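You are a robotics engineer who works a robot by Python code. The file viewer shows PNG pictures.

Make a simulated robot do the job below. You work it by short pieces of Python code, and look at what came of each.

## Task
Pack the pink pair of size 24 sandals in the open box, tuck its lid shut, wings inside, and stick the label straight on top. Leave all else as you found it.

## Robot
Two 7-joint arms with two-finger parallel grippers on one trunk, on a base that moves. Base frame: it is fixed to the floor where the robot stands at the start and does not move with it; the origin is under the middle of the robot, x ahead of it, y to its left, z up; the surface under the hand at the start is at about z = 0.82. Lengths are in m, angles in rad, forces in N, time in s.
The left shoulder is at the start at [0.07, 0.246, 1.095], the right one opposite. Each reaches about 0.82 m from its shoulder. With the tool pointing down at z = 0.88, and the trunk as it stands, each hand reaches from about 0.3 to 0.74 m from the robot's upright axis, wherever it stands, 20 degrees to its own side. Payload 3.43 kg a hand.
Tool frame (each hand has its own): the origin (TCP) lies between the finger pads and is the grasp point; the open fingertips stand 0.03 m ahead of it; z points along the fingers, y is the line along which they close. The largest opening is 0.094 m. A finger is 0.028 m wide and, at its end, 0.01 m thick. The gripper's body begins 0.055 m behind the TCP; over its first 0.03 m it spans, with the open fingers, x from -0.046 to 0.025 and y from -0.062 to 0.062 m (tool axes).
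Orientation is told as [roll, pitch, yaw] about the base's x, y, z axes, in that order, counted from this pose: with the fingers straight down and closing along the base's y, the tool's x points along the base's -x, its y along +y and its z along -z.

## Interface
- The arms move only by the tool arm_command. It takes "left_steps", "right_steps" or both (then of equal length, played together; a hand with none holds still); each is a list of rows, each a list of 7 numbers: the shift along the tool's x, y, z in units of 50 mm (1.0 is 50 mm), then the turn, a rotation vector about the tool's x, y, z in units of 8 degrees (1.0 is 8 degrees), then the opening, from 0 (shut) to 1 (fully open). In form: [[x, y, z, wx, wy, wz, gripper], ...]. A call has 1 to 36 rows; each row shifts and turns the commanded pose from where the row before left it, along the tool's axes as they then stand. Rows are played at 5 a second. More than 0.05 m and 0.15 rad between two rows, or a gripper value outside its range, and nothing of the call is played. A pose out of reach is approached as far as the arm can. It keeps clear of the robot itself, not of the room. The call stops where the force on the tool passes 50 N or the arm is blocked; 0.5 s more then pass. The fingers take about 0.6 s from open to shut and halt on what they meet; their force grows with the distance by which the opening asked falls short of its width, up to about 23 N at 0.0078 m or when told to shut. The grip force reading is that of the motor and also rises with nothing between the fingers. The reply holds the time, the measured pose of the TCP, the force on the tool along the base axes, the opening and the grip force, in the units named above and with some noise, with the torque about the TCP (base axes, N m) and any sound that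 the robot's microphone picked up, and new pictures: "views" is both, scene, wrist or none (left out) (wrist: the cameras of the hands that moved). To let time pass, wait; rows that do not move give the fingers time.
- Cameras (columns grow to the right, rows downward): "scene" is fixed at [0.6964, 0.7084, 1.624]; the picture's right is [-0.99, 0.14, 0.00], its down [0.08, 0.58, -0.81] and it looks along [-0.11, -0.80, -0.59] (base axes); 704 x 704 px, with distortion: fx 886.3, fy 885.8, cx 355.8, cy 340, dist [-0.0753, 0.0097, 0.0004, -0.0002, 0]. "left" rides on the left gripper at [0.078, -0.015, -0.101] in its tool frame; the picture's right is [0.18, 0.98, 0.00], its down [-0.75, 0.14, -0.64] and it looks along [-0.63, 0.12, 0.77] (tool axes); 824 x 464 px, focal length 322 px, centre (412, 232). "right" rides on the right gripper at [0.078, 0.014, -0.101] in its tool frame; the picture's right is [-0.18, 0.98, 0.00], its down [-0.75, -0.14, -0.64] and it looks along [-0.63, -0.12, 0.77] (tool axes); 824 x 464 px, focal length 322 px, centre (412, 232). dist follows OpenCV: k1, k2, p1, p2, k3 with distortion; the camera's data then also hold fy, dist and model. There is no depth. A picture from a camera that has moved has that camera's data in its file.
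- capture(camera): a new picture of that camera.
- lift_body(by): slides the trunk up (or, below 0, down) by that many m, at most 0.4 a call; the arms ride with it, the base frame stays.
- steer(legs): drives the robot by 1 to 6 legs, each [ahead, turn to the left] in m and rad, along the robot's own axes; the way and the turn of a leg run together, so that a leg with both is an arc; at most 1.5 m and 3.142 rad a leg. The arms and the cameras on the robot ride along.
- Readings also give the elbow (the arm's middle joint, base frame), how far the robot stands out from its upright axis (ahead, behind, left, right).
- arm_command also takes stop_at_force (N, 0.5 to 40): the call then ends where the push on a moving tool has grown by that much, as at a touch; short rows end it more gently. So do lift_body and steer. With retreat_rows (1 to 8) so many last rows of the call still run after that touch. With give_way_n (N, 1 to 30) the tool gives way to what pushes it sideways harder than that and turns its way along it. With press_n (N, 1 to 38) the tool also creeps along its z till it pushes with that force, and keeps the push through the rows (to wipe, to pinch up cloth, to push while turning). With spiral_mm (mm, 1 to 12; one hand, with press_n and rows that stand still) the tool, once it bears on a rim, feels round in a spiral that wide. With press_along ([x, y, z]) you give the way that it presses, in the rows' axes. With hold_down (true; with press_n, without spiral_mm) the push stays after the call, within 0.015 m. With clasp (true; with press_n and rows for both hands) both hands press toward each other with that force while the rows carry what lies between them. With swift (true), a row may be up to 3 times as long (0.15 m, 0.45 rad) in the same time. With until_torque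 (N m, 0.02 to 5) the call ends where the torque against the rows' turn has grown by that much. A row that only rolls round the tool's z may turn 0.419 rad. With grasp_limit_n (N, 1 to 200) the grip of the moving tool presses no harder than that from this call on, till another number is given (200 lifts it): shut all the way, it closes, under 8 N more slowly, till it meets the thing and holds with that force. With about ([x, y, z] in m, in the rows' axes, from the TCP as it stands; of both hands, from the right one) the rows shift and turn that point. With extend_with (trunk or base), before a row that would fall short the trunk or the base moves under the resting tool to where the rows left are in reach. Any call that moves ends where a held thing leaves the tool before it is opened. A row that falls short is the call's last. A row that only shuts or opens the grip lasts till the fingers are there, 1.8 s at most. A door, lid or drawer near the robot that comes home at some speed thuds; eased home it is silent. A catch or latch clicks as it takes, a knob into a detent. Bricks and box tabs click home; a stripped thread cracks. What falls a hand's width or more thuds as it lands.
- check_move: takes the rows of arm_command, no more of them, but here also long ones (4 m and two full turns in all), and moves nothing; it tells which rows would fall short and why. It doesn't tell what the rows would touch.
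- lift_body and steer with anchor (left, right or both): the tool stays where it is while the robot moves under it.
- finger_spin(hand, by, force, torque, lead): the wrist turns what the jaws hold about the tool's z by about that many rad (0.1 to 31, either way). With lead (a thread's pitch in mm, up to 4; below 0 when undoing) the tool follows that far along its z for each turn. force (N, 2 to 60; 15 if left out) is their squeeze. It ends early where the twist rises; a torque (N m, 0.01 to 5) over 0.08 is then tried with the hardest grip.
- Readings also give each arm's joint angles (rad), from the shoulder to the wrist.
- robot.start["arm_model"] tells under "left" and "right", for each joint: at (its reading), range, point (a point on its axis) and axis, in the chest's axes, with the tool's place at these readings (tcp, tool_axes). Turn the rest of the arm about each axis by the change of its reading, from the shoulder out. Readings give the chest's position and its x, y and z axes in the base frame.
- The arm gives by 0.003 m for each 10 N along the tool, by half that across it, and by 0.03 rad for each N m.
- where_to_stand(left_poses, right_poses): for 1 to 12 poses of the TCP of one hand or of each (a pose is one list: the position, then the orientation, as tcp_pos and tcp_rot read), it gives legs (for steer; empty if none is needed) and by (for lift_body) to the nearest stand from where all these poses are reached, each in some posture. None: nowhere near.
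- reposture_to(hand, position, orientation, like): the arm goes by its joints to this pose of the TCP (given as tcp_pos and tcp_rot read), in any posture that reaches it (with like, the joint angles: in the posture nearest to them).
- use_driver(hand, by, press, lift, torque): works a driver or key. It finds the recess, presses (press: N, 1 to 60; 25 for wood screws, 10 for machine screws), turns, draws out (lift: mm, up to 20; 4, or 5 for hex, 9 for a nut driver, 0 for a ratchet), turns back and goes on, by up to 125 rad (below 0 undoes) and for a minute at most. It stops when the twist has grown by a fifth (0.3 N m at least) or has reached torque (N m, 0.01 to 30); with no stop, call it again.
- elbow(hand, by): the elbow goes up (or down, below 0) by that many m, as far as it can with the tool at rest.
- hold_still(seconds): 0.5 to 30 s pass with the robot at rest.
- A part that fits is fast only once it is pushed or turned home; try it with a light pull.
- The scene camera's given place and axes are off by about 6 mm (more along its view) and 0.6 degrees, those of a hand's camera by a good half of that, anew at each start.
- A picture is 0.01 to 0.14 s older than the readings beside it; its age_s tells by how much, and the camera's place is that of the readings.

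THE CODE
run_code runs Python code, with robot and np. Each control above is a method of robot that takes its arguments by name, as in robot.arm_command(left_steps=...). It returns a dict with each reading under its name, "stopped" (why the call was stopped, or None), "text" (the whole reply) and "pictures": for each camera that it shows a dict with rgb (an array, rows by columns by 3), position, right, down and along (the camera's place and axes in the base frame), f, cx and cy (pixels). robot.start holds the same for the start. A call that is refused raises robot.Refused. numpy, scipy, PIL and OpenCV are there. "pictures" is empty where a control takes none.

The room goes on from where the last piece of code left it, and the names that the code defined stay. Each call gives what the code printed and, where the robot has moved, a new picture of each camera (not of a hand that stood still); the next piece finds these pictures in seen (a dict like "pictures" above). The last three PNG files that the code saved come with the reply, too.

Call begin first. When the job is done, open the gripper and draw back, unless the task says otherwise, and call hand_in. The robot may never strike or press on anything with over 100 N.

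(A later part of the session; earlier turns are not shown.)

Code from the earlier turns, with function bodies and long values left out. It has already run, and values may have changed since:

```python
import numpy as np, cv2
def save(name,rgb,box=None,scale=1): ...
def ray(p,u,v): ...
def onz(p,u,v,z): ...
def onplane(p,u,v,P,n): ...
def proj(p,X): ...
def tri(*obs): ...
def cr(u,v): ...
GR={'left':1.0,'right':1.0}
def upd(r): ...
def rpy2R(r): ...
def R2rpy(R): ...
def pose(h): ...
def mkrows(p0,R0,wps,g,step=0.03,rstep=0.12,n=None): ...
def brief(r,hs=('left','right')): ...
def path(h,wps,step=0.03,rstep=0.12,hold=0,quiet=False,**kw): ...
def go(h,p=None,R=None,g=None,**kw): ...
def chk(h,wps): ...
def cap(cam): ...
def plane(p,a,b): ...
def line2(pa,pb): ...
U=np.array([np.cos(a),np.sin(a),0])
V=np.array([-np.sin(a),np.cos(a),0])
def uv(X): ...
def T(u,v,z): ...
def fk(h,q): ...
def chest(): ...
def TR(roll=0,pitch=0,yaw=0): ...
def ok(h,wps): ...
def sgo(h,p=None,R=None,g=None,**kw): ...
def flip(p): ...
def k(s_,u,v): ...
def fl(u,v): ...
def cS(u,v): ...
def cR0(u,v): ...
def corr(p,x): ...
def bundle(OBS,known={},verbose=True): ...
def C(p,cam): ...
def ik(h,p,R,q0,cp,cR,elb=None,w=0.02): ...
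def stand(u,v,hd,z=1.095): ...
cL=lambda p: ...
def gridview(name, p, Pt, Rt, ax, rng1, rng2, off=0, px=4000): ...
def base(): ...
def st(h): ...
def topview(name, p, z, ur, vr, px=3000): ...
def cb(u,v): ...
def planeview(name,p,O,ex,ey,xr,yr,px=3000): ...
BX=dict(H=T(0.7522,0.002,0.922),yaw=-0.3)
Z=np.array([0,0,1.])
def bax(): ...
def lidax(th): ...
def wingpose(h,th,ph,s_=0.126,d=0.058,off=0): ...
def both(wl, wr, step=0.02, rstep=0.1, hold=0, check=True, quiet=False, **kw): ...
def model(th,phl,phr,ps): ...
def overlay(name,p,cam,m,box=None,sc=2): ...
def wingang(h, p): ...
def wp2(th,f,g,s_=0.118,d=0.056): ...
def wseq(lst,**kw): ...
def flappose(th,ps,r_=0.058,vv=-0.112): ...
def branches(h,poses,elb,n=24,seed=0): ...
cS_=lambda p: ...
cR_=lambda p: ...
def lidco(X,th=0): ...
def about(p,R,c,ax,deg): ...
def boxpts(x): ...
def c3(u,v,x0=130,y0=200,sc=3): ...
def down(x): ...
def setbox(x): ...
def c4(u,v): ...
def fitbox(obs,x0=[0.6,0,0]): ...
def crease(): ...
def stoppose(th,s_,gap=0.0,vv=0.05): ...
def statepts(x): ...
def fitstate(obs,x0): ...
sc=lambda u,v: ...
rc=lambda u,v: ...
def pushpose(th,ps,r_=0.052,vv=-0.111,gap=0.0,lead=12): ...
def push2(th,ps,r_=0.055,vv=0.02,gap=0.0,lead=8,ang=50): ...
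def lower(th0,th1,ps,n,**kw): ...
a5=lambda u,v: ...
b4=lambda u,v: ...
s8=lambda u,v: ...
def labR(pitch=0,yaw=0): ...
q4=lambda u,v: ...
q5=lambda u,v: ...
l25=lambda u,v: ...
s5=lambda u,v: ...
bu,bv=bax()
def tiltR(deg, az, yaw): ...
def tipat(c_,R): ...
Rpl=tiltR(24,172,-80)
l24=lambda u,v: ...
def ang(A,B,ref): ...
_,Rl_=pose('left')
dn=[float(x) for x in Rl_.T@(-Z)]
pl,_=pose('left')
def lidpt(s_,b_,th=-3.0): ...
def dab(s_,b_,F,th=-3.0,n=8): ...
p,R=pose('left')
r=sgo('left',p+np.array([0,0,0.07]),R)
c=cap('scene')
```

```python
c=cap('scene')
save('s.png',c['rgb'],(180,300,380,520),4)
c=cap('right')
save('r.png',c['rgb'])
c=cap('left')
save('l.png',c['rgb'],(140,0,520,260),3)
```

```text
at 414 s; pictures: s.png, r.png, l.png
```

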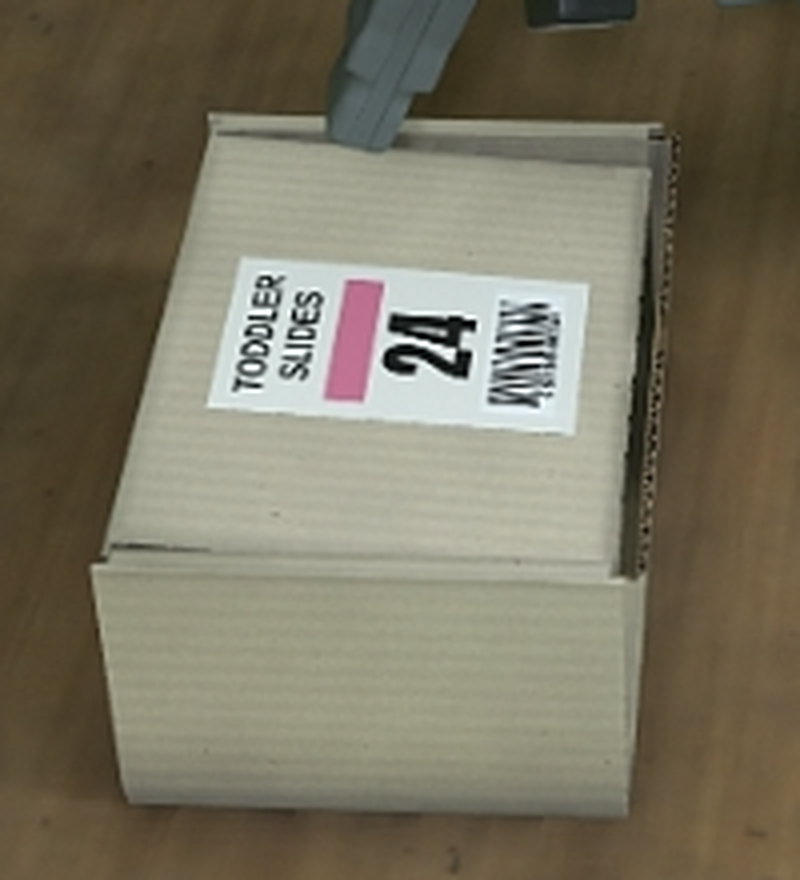

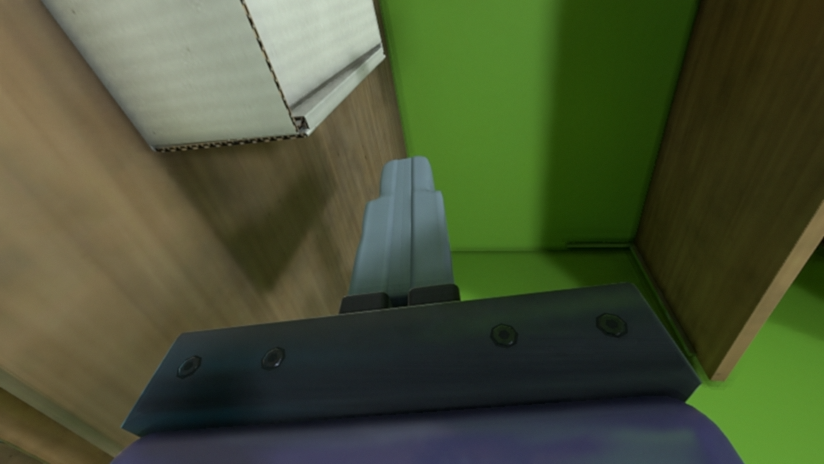

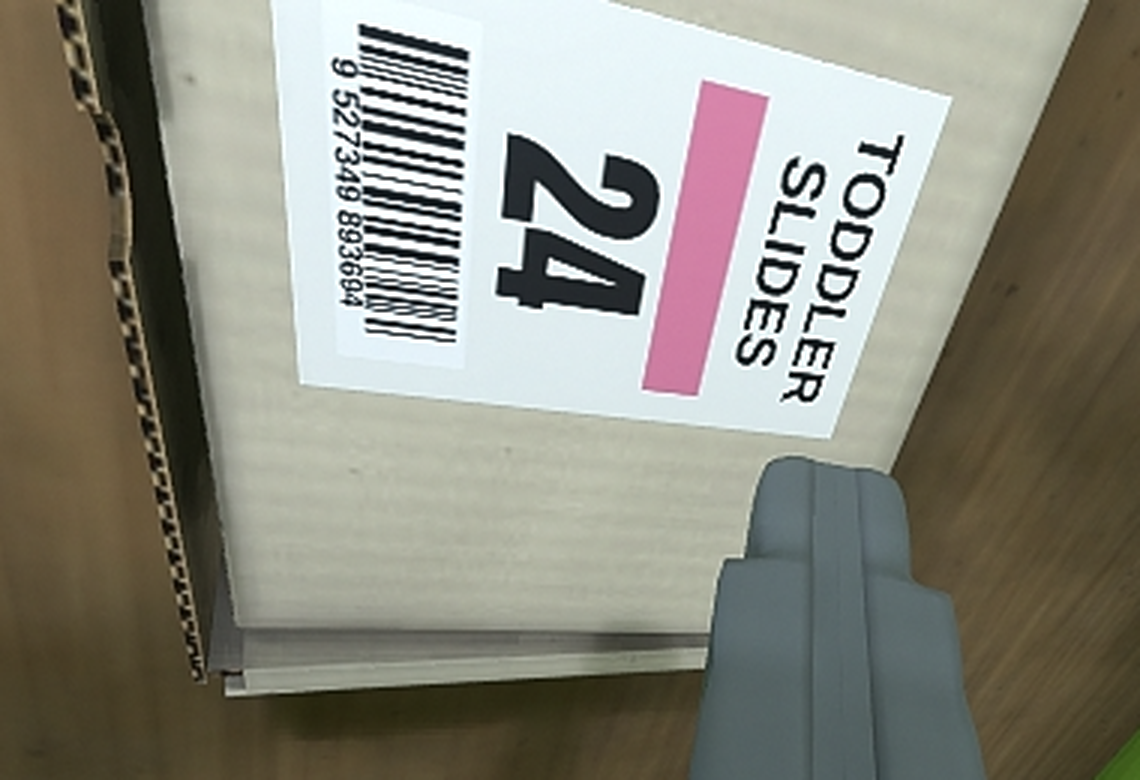

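```python
s0=robot.start['pictures']['scene']['rgb']
save('s0.png',s0,(130,280,400,540),4)
save('s0full.png',s0)
```

```text
at 414 s; pictures: s0.png, s0full.png
```

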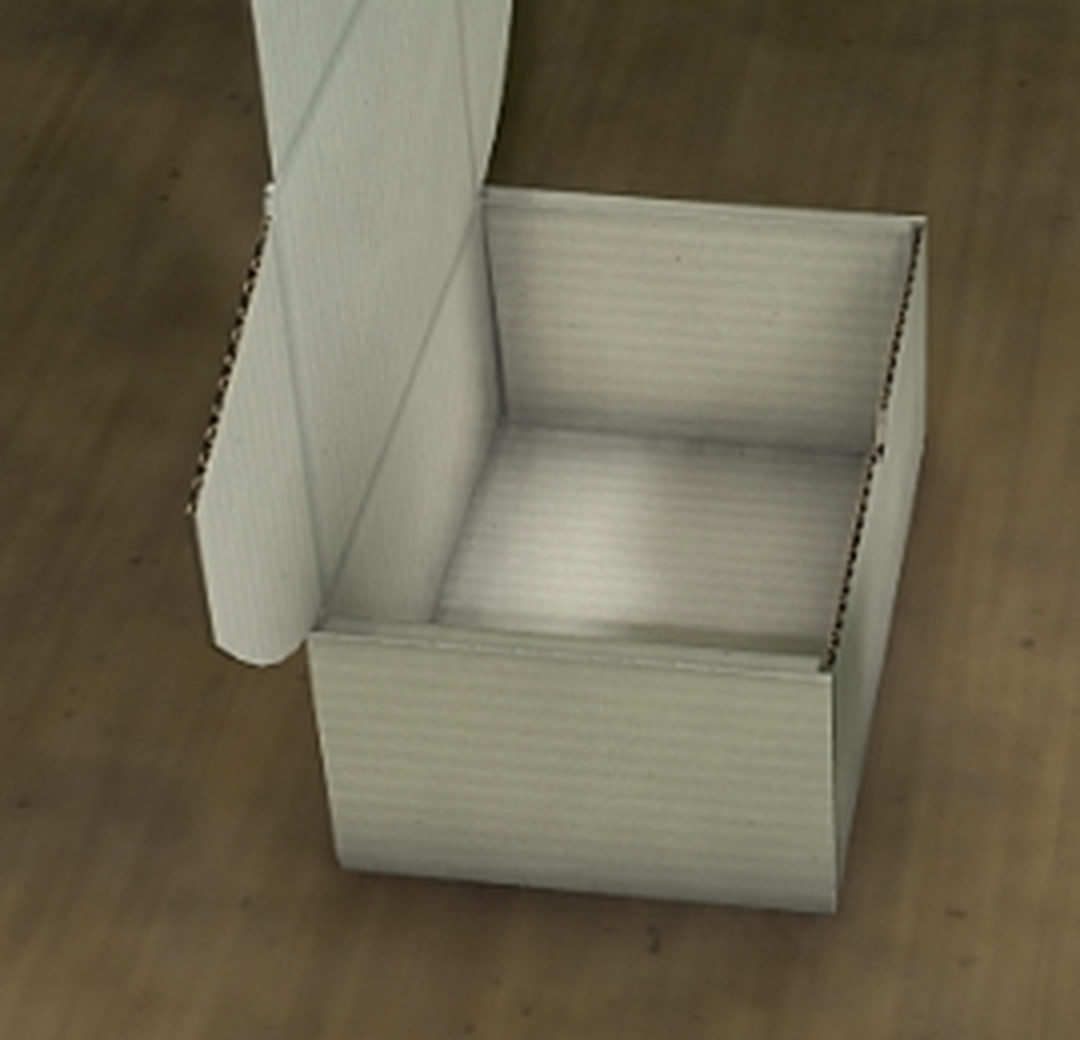

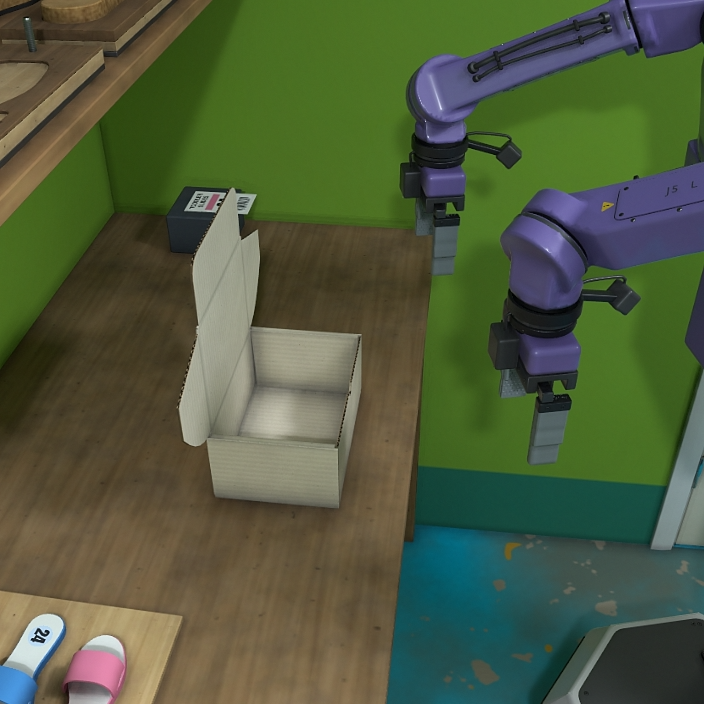

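```python
print(BX, dn, GR)
print(uv(lidpt(0.0,0)),uv(lidpt(0.075,0)),uv(lidpt(0.14,0)))
```

```text
{'H': array([ 0.7417, -0.1817,  0.9205]), 'yaw': 4.7} [0.11971220728891932, -0.3802074122164649, 0.9171212085224472] {'left': 0.0, 'right': 0.0}
[0.7635 0.0125 0.9225] [0.6889 0.0064 0.9186] [0.6242 0.001  0.9152]
at 414 s; pictures: none, as the robot has not moved
```

```python
bu,bv=bax()
Rr=labR(10,4.7)
wallpt=BX['H']-0.1595*bu-0.04*bv; wallpt[2]=0.908
pre=wallpt-0.018*bu-0.0295*Rr[:,2]
print(uv(wallpt),uv(pre))
p,R=pose('right')
mid=p.copy(); mid=mid-0.035*bu
wps=[(mid,Rr,0),(np.array([pre[0],pre[1],0.96])-0.02*bu,Rr,0),(pre-0.02*bu,Rr,0),(pre,Rr,0)]
cl=lidpt(0.075,0.07)
print(ok('right',wps), ok('left',[(tipat(cl+0.03*Z,Rpl),Rpl,0)]))
```

```text
[ 0.6078 -0.0404  0.908 ] [ 0.5609 -0.0443  0.9131]
NOT OK: right hand would fall short: row 1 (row 1: joint 4 at its end (1 is at the shoulder); short by 0.008 m and 0.0 rad; another posture of the arm reaches the last pose; with extend_with the robot looks for a place from which the rows are in reach)
False True
at 414 s; pictures: scene
```

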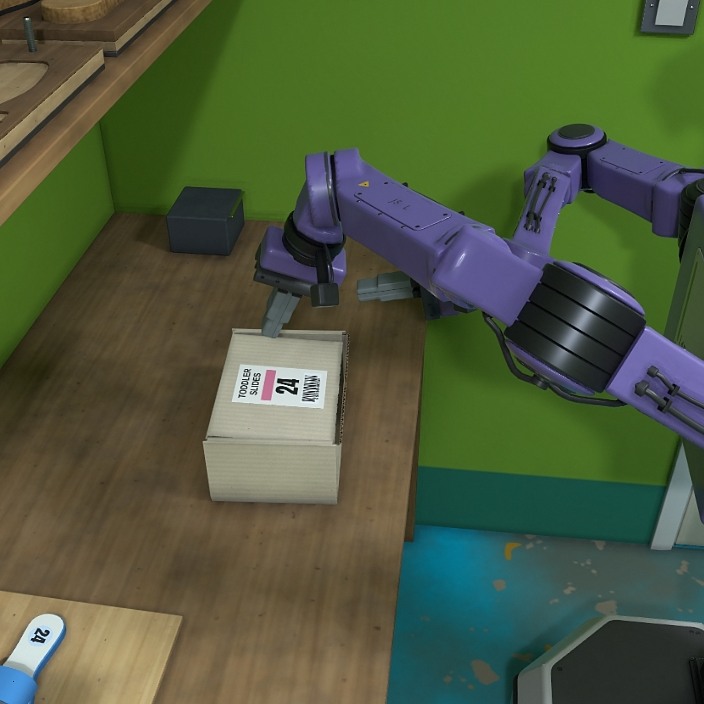

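```python
wps=[(np.array([pre[0],pre[1],0.975]),Rr,0),(pre,Rr,0)]
o=ok('right',wps); print(o)
if o:
    r=path('right',wps,step=0.015,stop_at_force=3)
    st('right')
```

```text
True
t=420.9 stop=None | right: p=[0.5318, -0.1851, 0.9145] r=[1.397, 0.002, -1.741] F=[-0.1, 0.1, 0.4] w=0.0 gf=18.5 | right joints allow a turn about the tool's z of: [4.363, -3.84]
right uvz [ 0.5614 -0.0441  0.9145] rpy [ 80.    0.1 -85.1] elbow [ 0.3709 -0.3925  1.0054] q [1.381, 0.628, 1.37, 2.241, -0.733, 1.847, -0.443] w 0.0
at 421 s; pictures: scene, right
```

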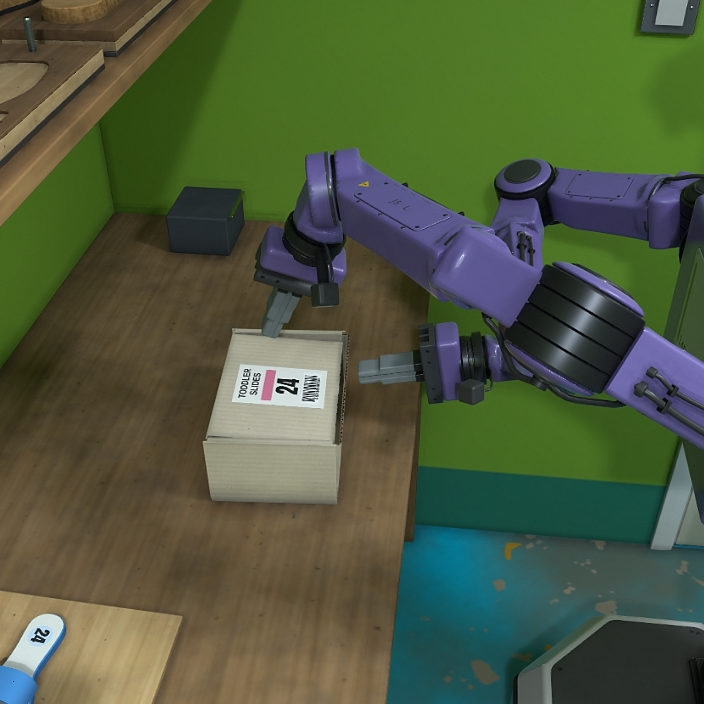

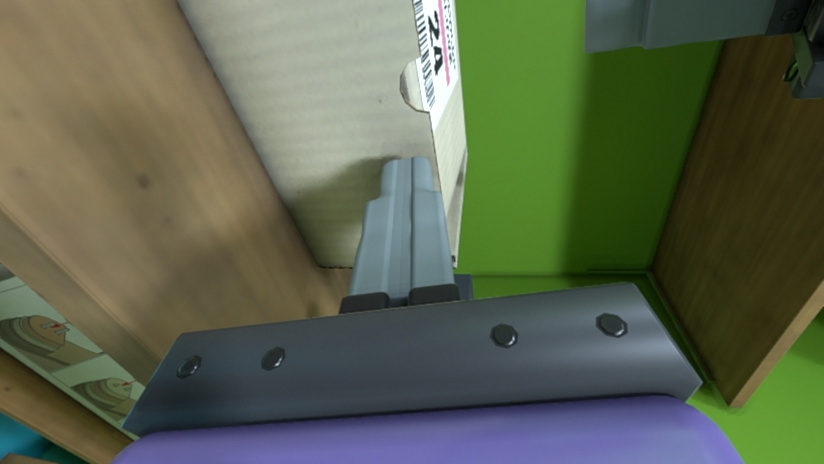

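```python
cl=lidpt(0.075,0.065)
go('left',tipat(cl+0.012*Z,Rpl),Rpl,step=0.015,quiet=True)
r=go('left',tipat(cl-0.006*Z,Rpl),Rpl,step=0.002,stop_at_force=1.5)
r=upd(robot.arm_command(left_steps=[[0,0,0,0,0,0,0]]*8,press_n=6,press_along=dn,hold_down=True)); brief(r,('left',))
sA=cap('scene')['rgb']
p0,R0=pose('right')
r=go('right',p0+0.026*bu,Rr,step=0.0015,stop_at_force=3)
p1,_=pose('right'); print('travel',(p1-p0)@bu, 'F',uv(r['right_force']))
print(r['text'])
sB=cap('scene')['rgb']
save('ab.png',np.hstack([sA[300:520,180:400],sB[300:520,180:400]]),None,3)
```

```text
t=424.9 stop=stopped in row 8 (left hand): the force on the tool changed by as much as was asked; the commanded pose now lies on the row's line, as far along as the tool got | left: p=[0.6753, -0.1115, 0.9482] r=[0.397, -0.129, -1.68] F=[0.6, -0.7, 1.4] w=0.0 gf=17.6 | left joints allow a turn about the tool's z of: [3.142, -3.84] | stopped in row 8 (left hand): the force on the tool changed by as much as was asked; the commanded pose now lies on the row's line, as far along as the tool got
t=426.6 stop=None | left: p=[0.6745, -0.1094, 0.9472] r=[0.401, -0.128, -1.681] F=[1.0, -0.3, 6.1] w=0.0 gf=18.5 | left joints allow a turn about the tool's z of: [3.142, -3.84]
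t=429.8 stop=stopped in row 13 (right hand): the force on the tool changed by as much as was asked; the commanded pose now lies on the row's line, as far along as the tool got | right: p=[0.5458, -0.1857, 0.9138] r=[1.398, 0.002, -1.741] F=[0.3, -0.7, 0.7] w=0.0 gf=18.0 | right joints allow a turn about the tool's z of: [4.363, -3.84] | stopped in row 13 (right hand): the force on the tool changed by as much as was asked; the commanded pose now lies on the row's line, as far along as the tool got
travel 0.013144329437063475 F [ 0.4678 -0.601   0.7   ]
time_s: 429.8
left_tcp_pos: [0.6746, -0.1094, 0.9472]
left_tcp_rot: [0.401, -0.128, -1.681]
left_force: [1.4, -0.6, 5.6]
left_still pressing with: 6
left_moment: [0.04, -0.05, -0.02]
left_grip_width: 0.0
left_grasp_force: 18.4
left_joint angles: [2.131, 0.316, 0.984, 1.44, -0.979, -1.189, -0.042]
left_elbow: [0.4499, 0.2094, 1.1906]
right_tcp_pos: [0.5458, -0.1857, 0.9138]
right_tcp_rot: [1.398, 0.002, -1.741]
right_force: [0.3, -0.7, 0.7]
right_moment: [-0.04, 0.0, -0.01]
right_grip_width: 0.0
right_grasp_force: 18.0
right_joint angles: [1.386, 0.621, 1.382, 2.197, -0.695, 1.796, -0.424]
right_elbow: [0.2592, -0.4702, 1.008]
right joints allow a turn about the tool's z of: [4.363, -3.84]
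trunk travel left (down, up): [-0.636, 0.204]
robot x, y, heading: [0.0572, -0.0066, -0.274]
stands out: [0.647, 0.272, 0.391, 0.457]
chest position: [0.0576, -0.0086, 1.0571]
chest axes: [[0.9637, -0.2672, 0.0005], [0.2672, 0.9637, 0.0001], [-0.0005, 0.0, 1.0]]
stopped in row 13 (right hand): the force on the tool changed by as much as was asked; the commanded pose now lies on the row's line, as far along as the tool got
at 430 s; pictures: scene, right, left, ab.png
```

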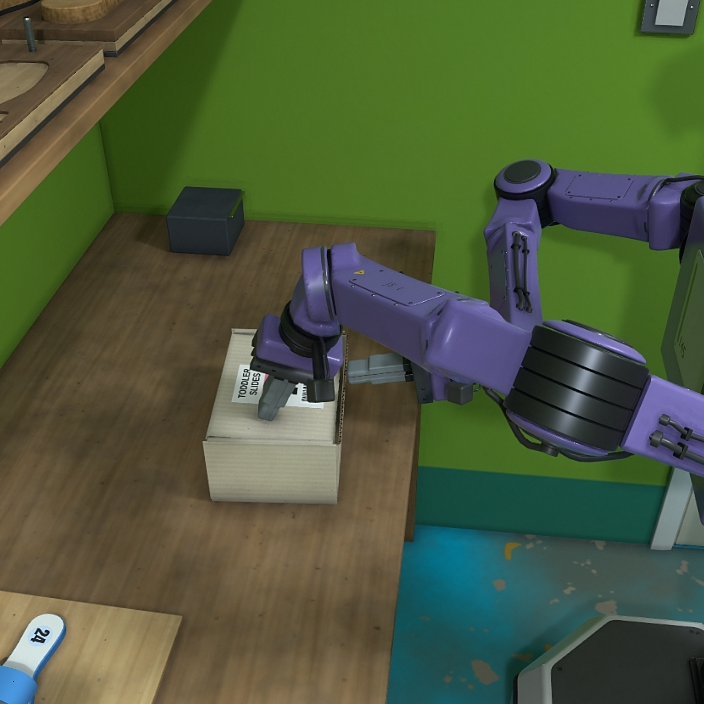

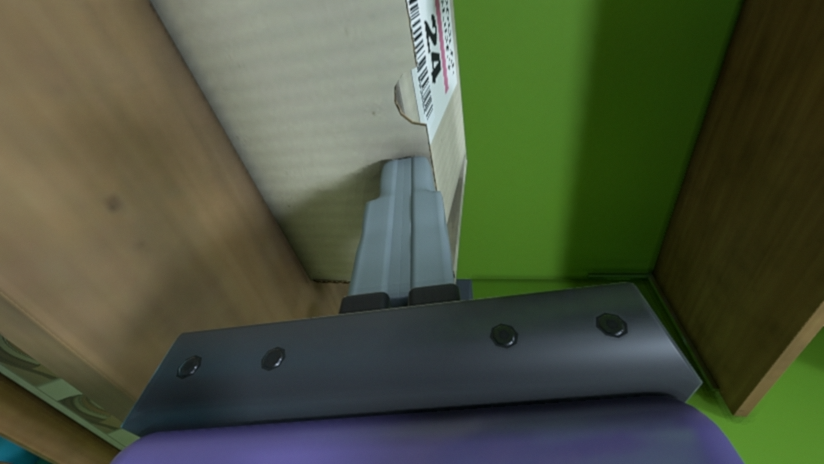

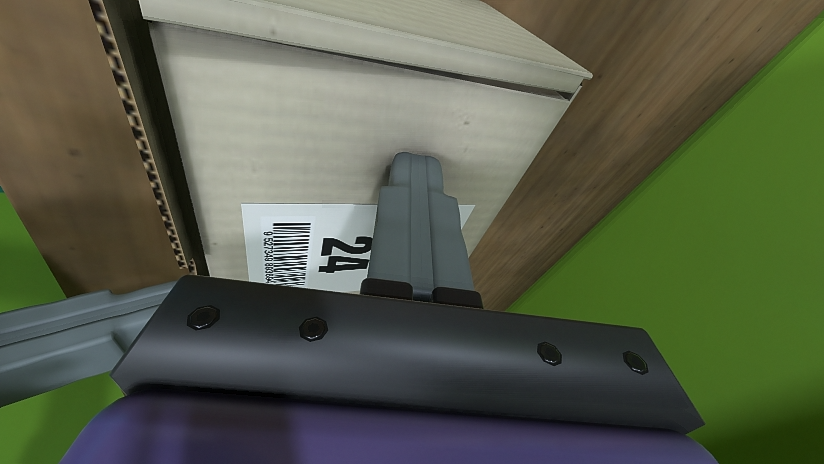

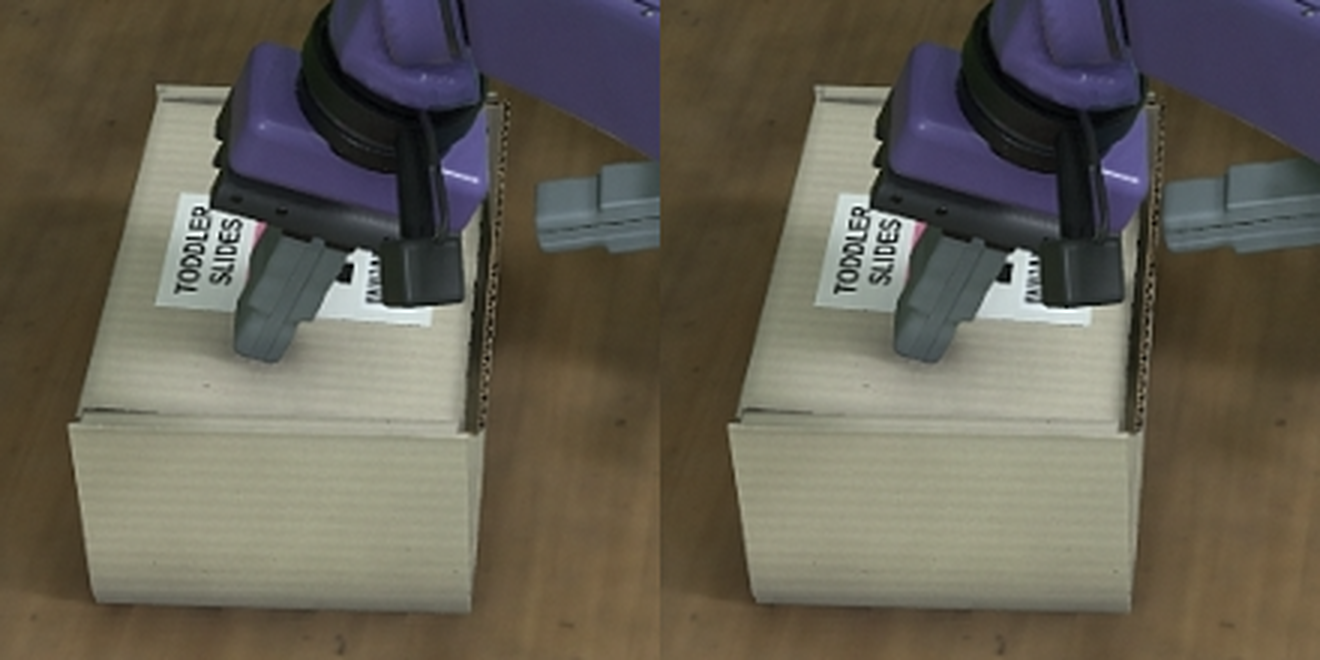

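```python
along=(Rr.T@bu).tolist()
r=upd(robot.arm_command(right_steps=[[0,0,0,0,0,0,0]]*8,press_n=4,press_along=along))
p1,_=pose('right'); print('travel',(p1-p0)@bu, 'F',uv(r['right_force']),'FL',uv(r['left_force']),r['stopped'],[l for l in r['text'].split('\n') if 'sound' in l or 'click' in l])
sC=cap('scene')['rgb']
save('ab.png',np.hstack([sA[310:520,280:380],sC[310:520,280:380]]),None,5)
```

```text
travel 0.01509633970145135 F [-3.2839 -1.2751  1.2   ] FL [1.925  1.3321 5.    ] None []
at 432 s; pictures: scene, ab.png
```

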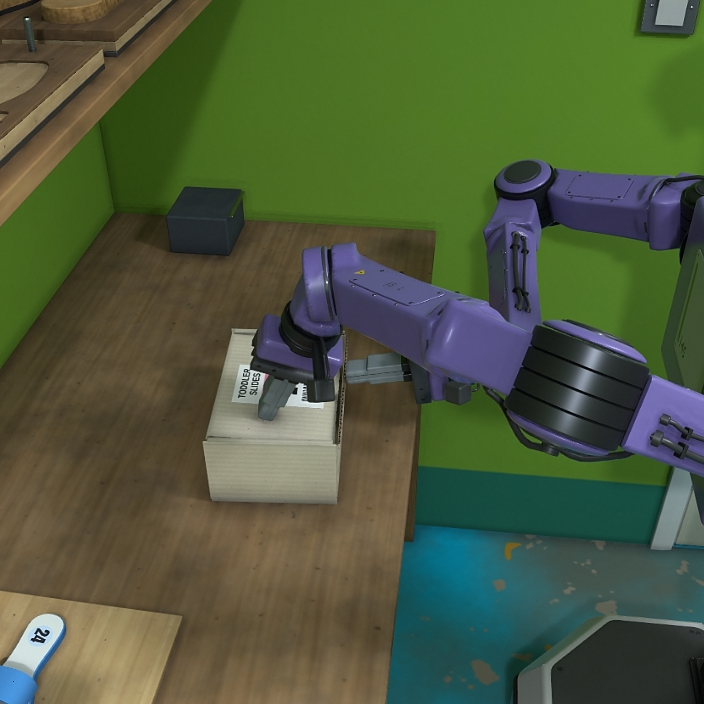

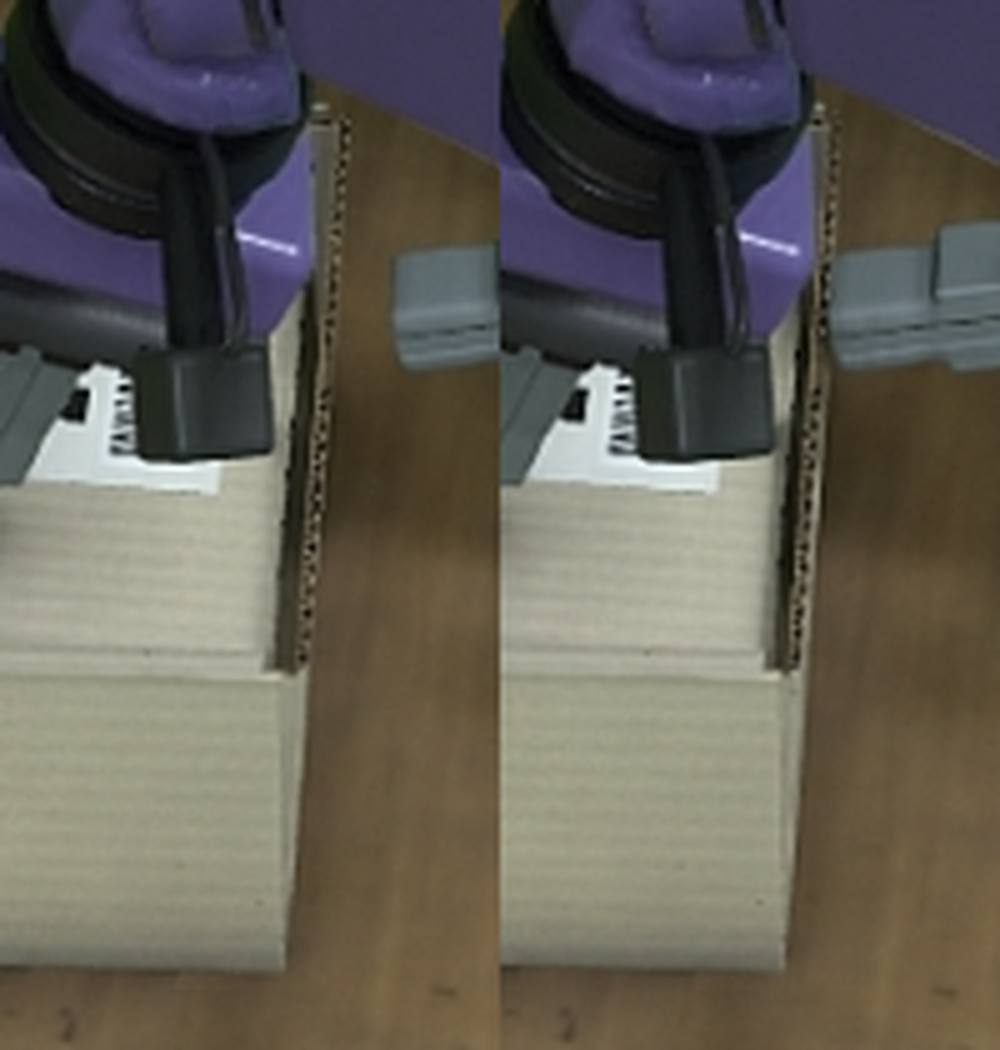

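```python
p,R=pose('right')
r=go('right',p-0.008*bu,Rr,step=0.002)
sD=cap('scene')['rgb']
save('ab.png',np.hstack([sA[310:520,300:370],sC[310:520,300:370],sD[310:520,300:370]]),None,5)
```

```text
t=432.8 stop=None | right: p=[0.5411, -0.1852, 0.9153] r=[1.388, 0.002, -1.747] F=[0.2, 0.3, -0.3] w=0.0 gf=18.4 | right joints allow a turn about the tool's z of: [4.363, -3.84]
at 433 s; pictures: scene, right, ab.png
```

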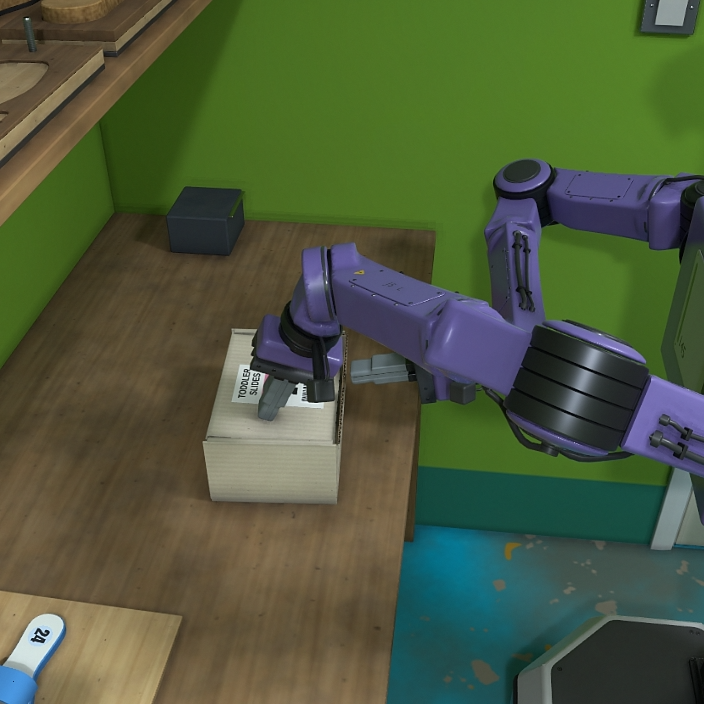

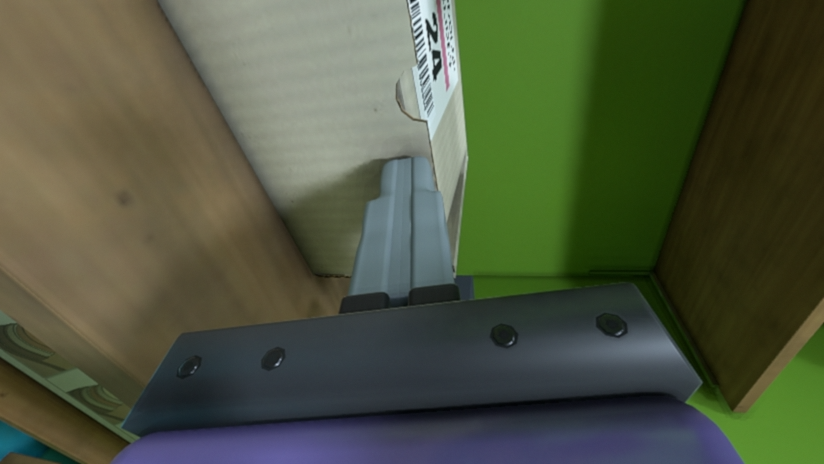

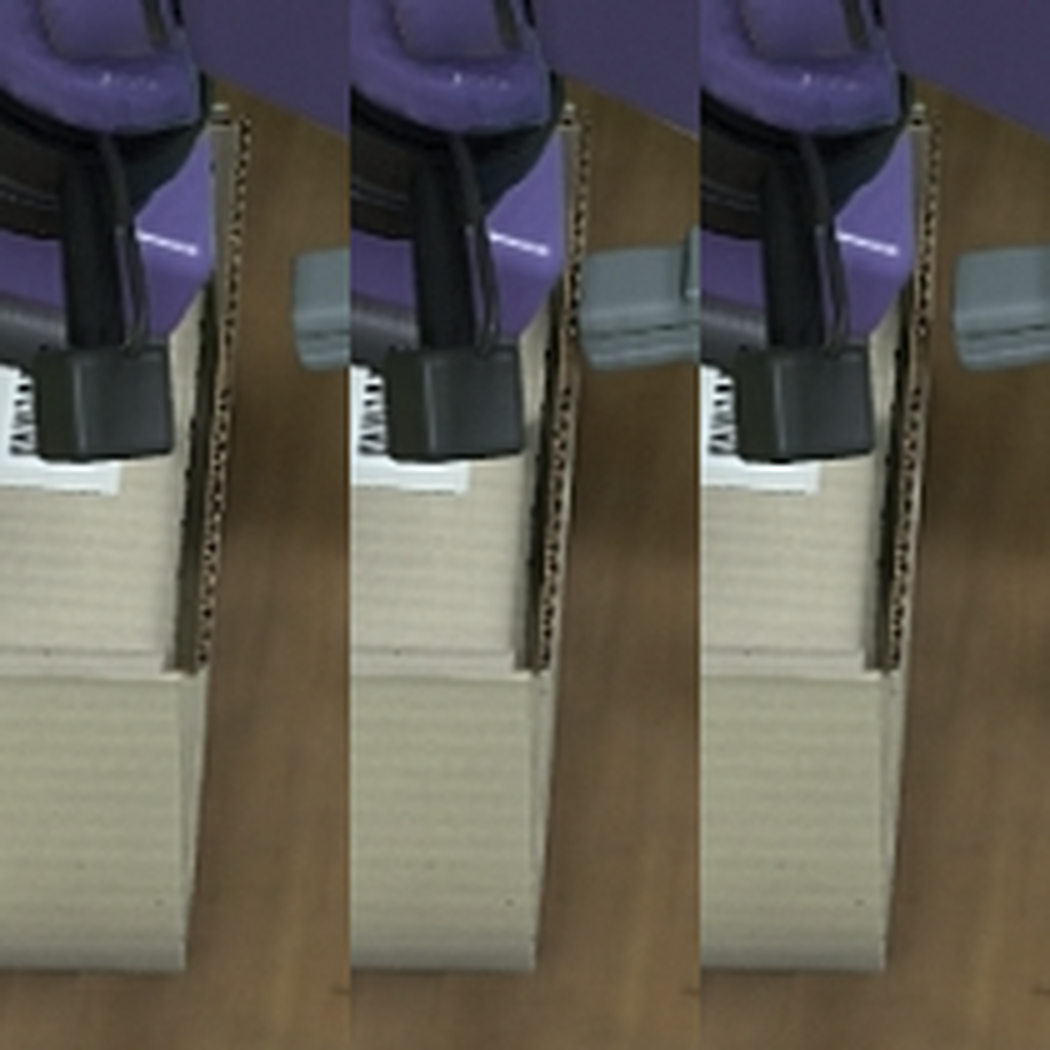

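```python
p,R=pose('right')
r=go('right',p+0.006*bu,Rr,step=0.002,stop_at_force=2,quiet=True)
for k in range(2):
    r=upd(robot.arm_command(right_steps=[[0,0,0,0,0,0,0]]*8,press_n=5,press_along=along))
    p1,_=pose('right'); print('travel',(p1-p0)@bu, 'F',uv(r['right_force']),'FL',uv(r['left_force']),r['stopped'],[l for l in r['text'].split('\n') if 'sound' in l or 'click' in l])
    if (p1-p0)@bu>0.0195: break
sE=cap('scene')['rgb']
p,R=pose('right')
r=go('right',p-0.010*bu,Rr,step=0.002)
sF=cap('scene')['rgb']
save('ab.png',np.hstack([sA[310:520,300:370],sE[310:520,300:370],sF[310:520,300:370]]),None,5)
```

```text
travel 0.015704589171025414 F [-3.2792 -1.6873 -1.    ] FL [ 2.0916 -0.4851  6.    ] None []
travel 0.018855973980664464 F [-3.3601 -0.9849  0.9   ] FL [ 2.7734 -0.7198  5.5   ] None []
t=439.5 stop=None | right: p=[0.5439, -0.1864, 0.9144] r=[1.392, -0.009, -1.74] F=[-0.5, -0.1, 0.1] w=0.0 gf=18.1 | right joints allow a turn about the tool's z of: [4.363, -3.84]
at 439 s; pictures: scene, ab.png
```

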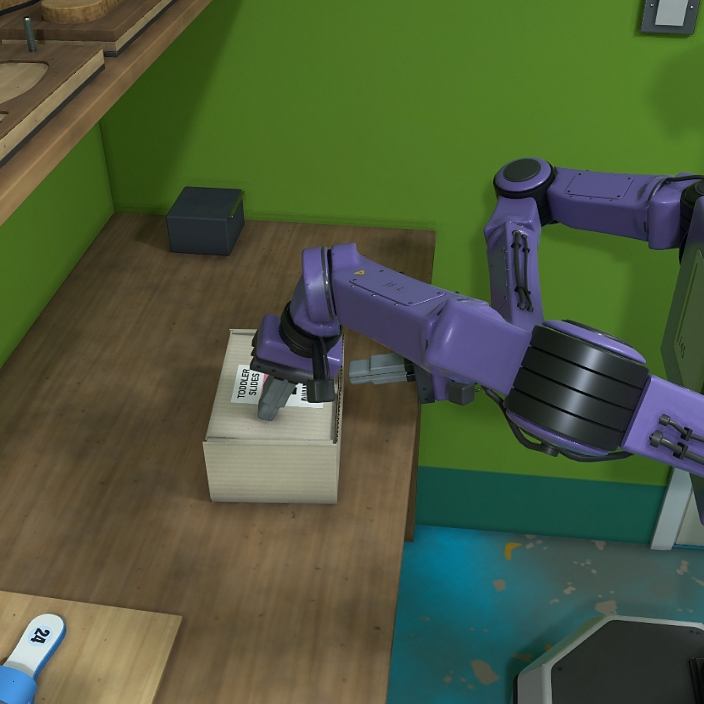

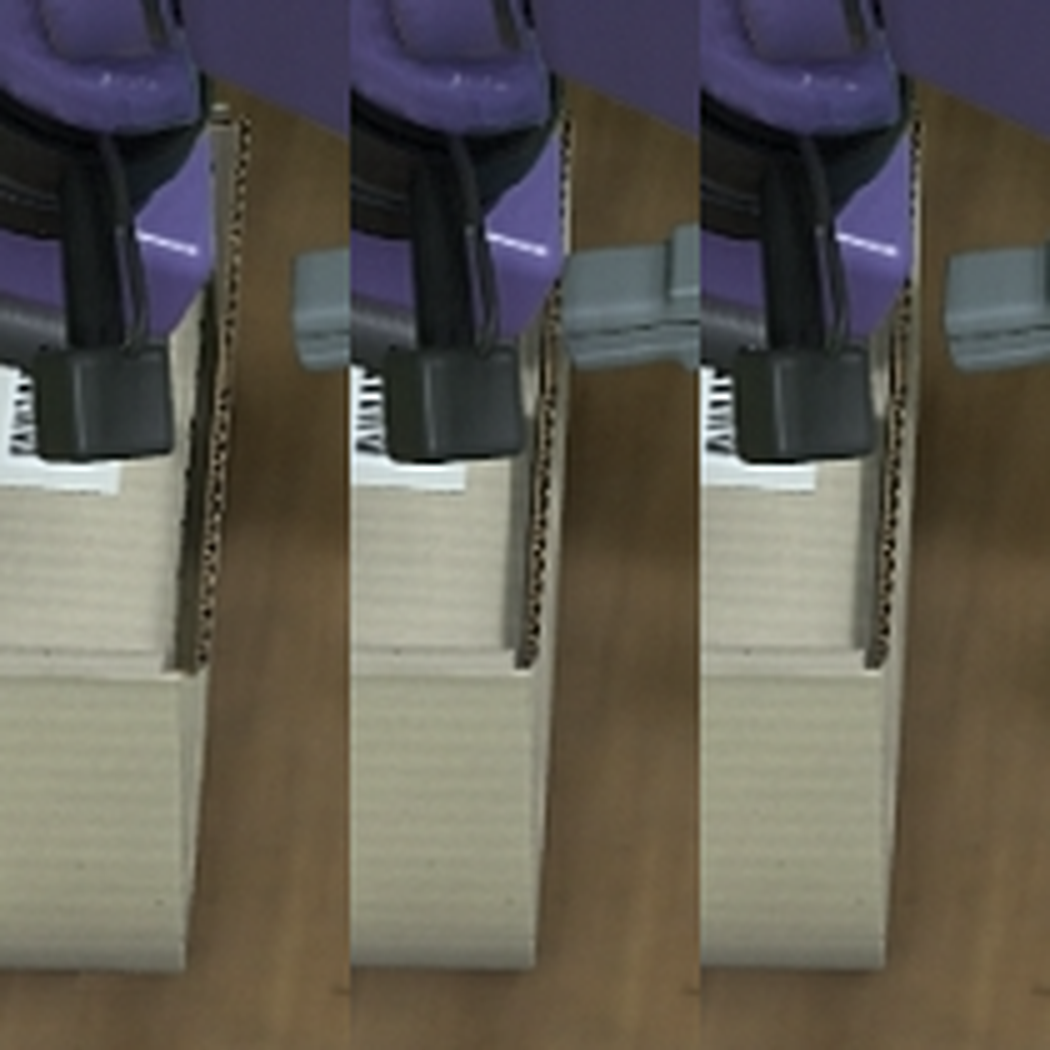

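```python
p,R=pose('left')
go('left',p+0.012*Z,Rpl,step=0.003)
p,R=pose('left')
sgo('left',p+0.075*Z-0.03*bv,Rpl,step=0.02)
upd(robot.hold_still(seconds=2))
c=cap('scene')
save('s.png',c['rgb'],(180,300,380,520),4)
```

```text
t=440.6 stop=None | left: p=[0.674, -0.1115, 0.9562] r=[0.395, -0.12, -1.673] F=[-0.4, 0.1, 0.4] w=0.0 gf=18.1 | left joints allow a turn about the tool's z of: [3.142, -3.665]
t=442.2 stop=None | left: p=[0.6693, -0.1412, 1.0306] r=[0.402, -0.129, -1.681] F=[0.5, 0.0, -1.3] w=0.0 gf=18.1 | left joints allow a turn about the tool's z of: [3.142, -3.665]
at 444 s; pictures: scene, left, s.png
```

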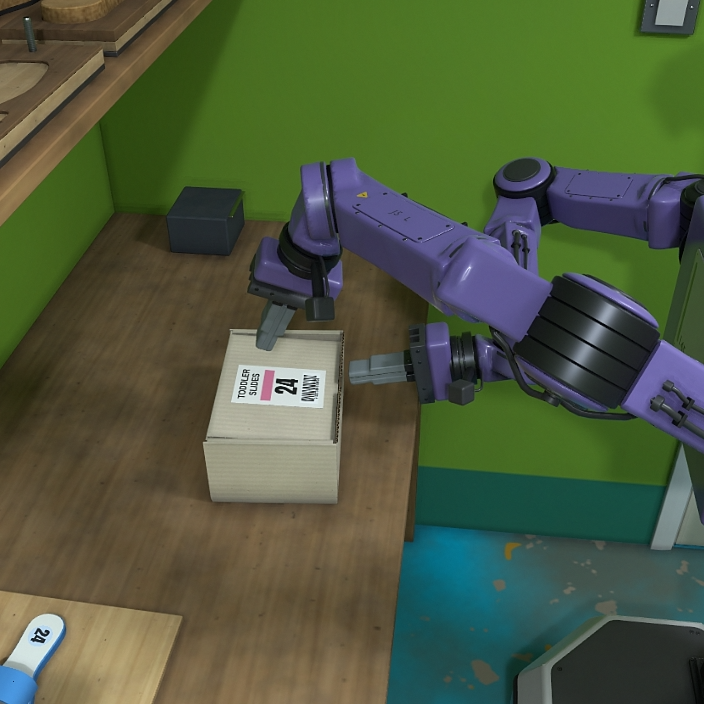

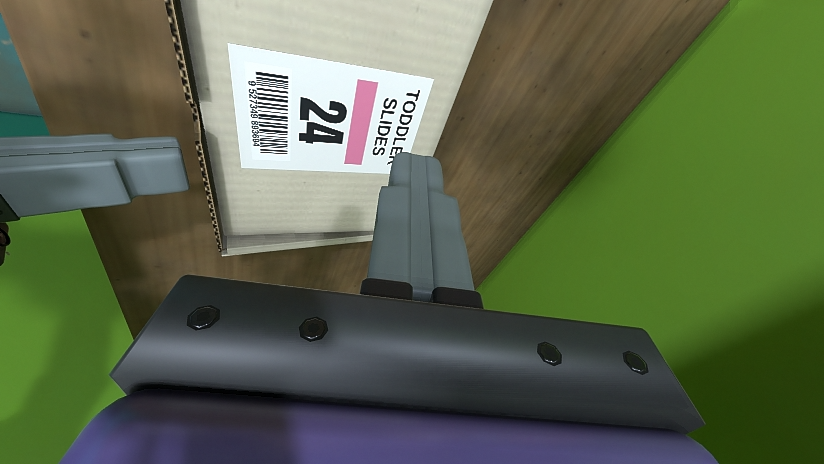

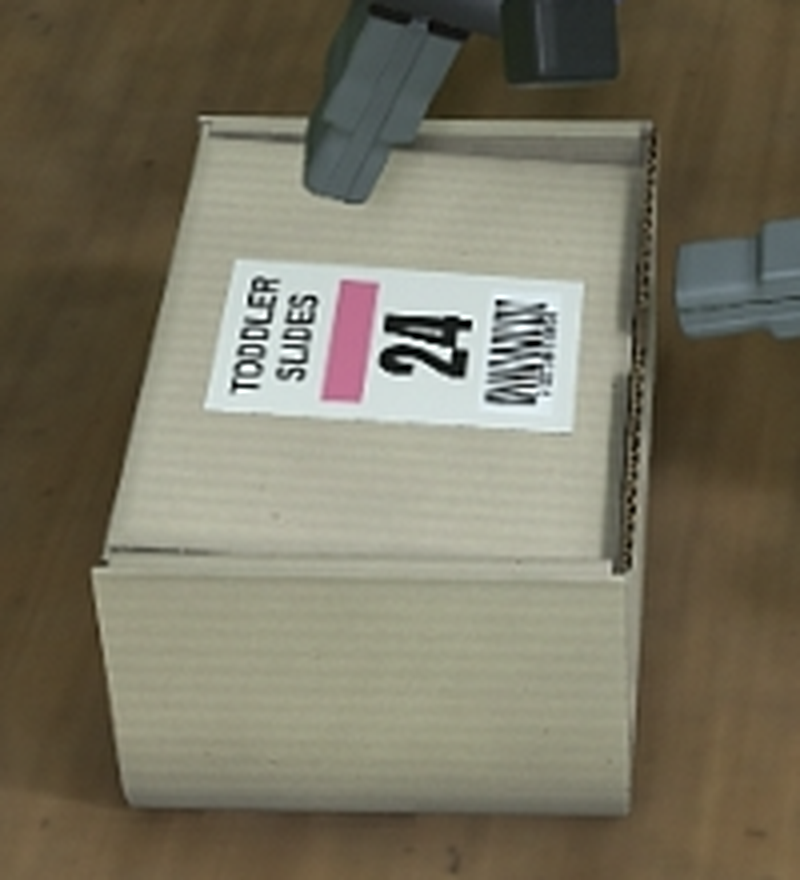

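```python
p,R=pose('left')
wl=[(T(0.62,0.15,1.06),TR(10,-8,-70),0),(T(0.47,0.30,1.02),TR(0,-10,-50),0)]
print(ok('left',wl))
if ok('left',wl):
    path('left',wl,step=0.025)
    go('left',None,None,1.0,hold=3)
p,R=pose('right')
wr=[(p-0.012*bu,Rr,0),(p-0.012*bu+0.09*Z,Rr,0),(T(0.55,-0.20,1.03),labR(35,15),0),(T(0.50,-0.28,1.02),labR(60,25),0)]
print(ok('right',wr))
```

```text
True
t=447.7 stop=None | left: p=[0.5302, 0.1694, 1.022] r=[0.002, -0.173, -1.134] F=[0.5, 0.1, -0.4] w=0.0 gf=17.8 | left joints allow a turn about the tool's z of: [3.665, -2.443]
t=449.3 stop=None | left: p=[0.5293, 0.1708, 1.0225] r=[0.001, -0.17, -1.127] F=[0.4, 0.4, -0.8] w=0.0936 gf=0.1 | left joints allow a turn about the tool's z of: [3.665, -2.443]
True
at 449 s; pictures: scene, left
```

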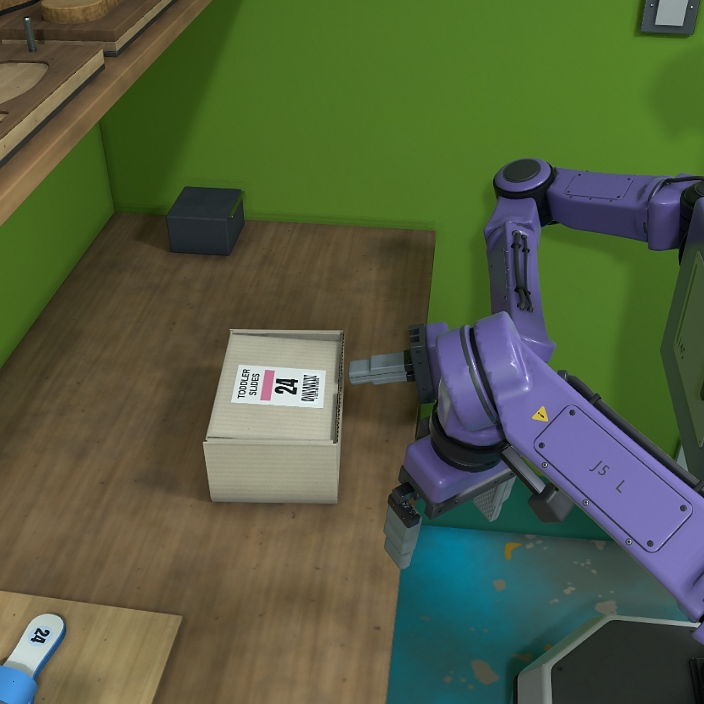

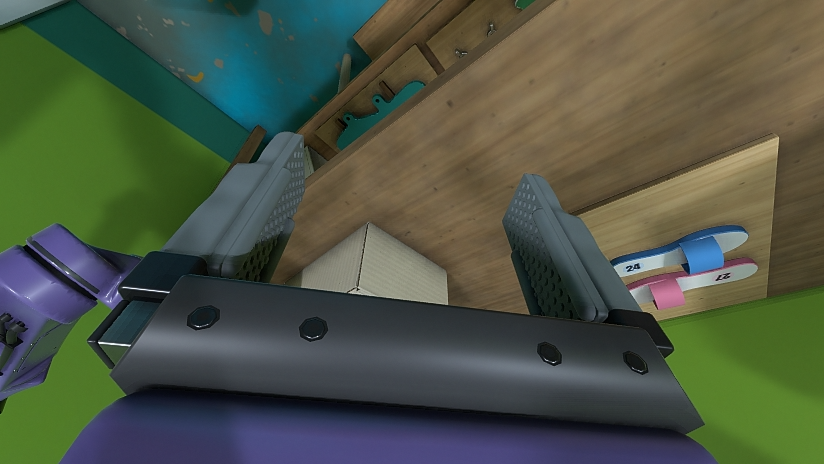

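```python
path('right',wr[:2],step=0.012,stop_at_force=5)
path('right',wr[2:3],step=0.02,stop_at_force=5)
st('right')
path('right',[(T(0.51,-0.24,1.04),labR(55,15),0)],step=0.02,stop_at_force=5) if ok('right',[(T(0.51,-0.24,1.04),labR(55,15),0)]) else None
go('right',None,None,1.0,hold=3)
r=upd(robot.hold_still(seconds=5)); print(r['text'])
st('right'); st('left')
c=cap('scene')
save('s.png',c['rgb'],(180,300,380,520),4)
```

```text
t=453.9 stop=None | right: p=[0.531, -0.1841, 1.0042] r=[1.399, 0.003, -1.747] F=[-0.1, -0.6, 0.1] w=0.0 gf=17.4 | right joints allow a turn about the tool's z of: [4.538, -4.014]
t=461.6 stop=None | right: p=[0.4796, -0.3344, 1.0304] r=[0.959, 0.004, -1.569] F=[-0.1, -0.2, 0.2] w=0.0 gf=18.2 | right joints allow a turn about the tool's z of: [4.189, -1.92]
right uvz [ 0.5488 -0.2018  1.0304] rpy [ 54.9   0.2 -75.2] elbow [ 0.2224 -0.5121  1.064 ] q [1.581, 1.316, 1.871, 2.386, 0.705, 1.333, -1.03] w 0.0
t=464.2 stop=None | right: p=[0.4338, -0.36, 1.0404] r=[0.613, -0.001, -1.564] F=[0.5, 0.8, 0.1] w=0.0 gf=18.2 | right joints allow a turn about the tool's z of: [4.538, -1.571]
t=465.9 stop=None | right: p=[0.4338, -0.3599, 1.04] r=[0.612, -0.001, -1.564] F=[-0.2, -0.8, -0.9] w=0.094 gf=0.1 | right joints allow a turn about the tool's z of: [4.538, -1.571]
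time_s: 470.9
left_tcp_pos: [0.5291, 0.1708, 1.0229]
left_tcp_rot: [0.001, -0.17, -1.127]
left_force: [-0.3, 0.0, 0.0]
left_mean force: [0.0, -0.06, 0.01]
left_moment: [-0.01, 0.04, 0.0]
left_grip_width: 0.0936
left_grasp_force: 0.1
left_joint angles: [2.71, 1.318, 0.836, 2.114, -0.506, -1.958, 0.524]
left_elbow: [0.3197, 0.4585, 1.1284]
right_tcp_pos: [0.4338, -0.3599, 1.04]
right_tcp_rot: [0.612, -0.001, -1.564]
right_force: [0.9, -0.7, 0.2]
right_mean force: [0.06, -0.08, -0.05]
right_moment: [-0.03, -0.04, 0.03]
right_grip_width: 0.094
right_grasp_force: 0.0
right_joint angles: [1.738, 1.333, 1.883, 2.285, 0.998, 1.719, -1.398]
right_elbow: [0.0773, -0.5533, 1.0814]
trunk travel left (down, up): [-0.636, 0.204]
robot x, y, heading: [0.0572, -0.0066, -0.274]
stands out: [0.522, 0.272, 0.595, 0.59]
chest position: [0.0585, -0.0083, 1.0533]
chest axes: [[0.9636, -0.2672, -0.0001], [0.2672, 0.9636, 0.0], [0.0001, 0.0, 1.0]]
right uvz [ 0.5109 -0.238   1.04  ] rpy [ 35.1  -0.1 -74.9] elbow [ 0.2152 -0.5156  1.0814] q [1.738, 1.333, 1.883, 2.285, 0.998, 1.719, -1.398] w 0.094
left uvz [0.4684 0.2995 1.0229] rpy [  0.1  -9.7 -49.9] elbow [0.1929 0.5246 1.1284] q [2.71, 1.318, 0.836, 2.114, -0.506, -1.958, 0.524] w 0.0936
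at 471 s; pictures: scene, right, s.png
```

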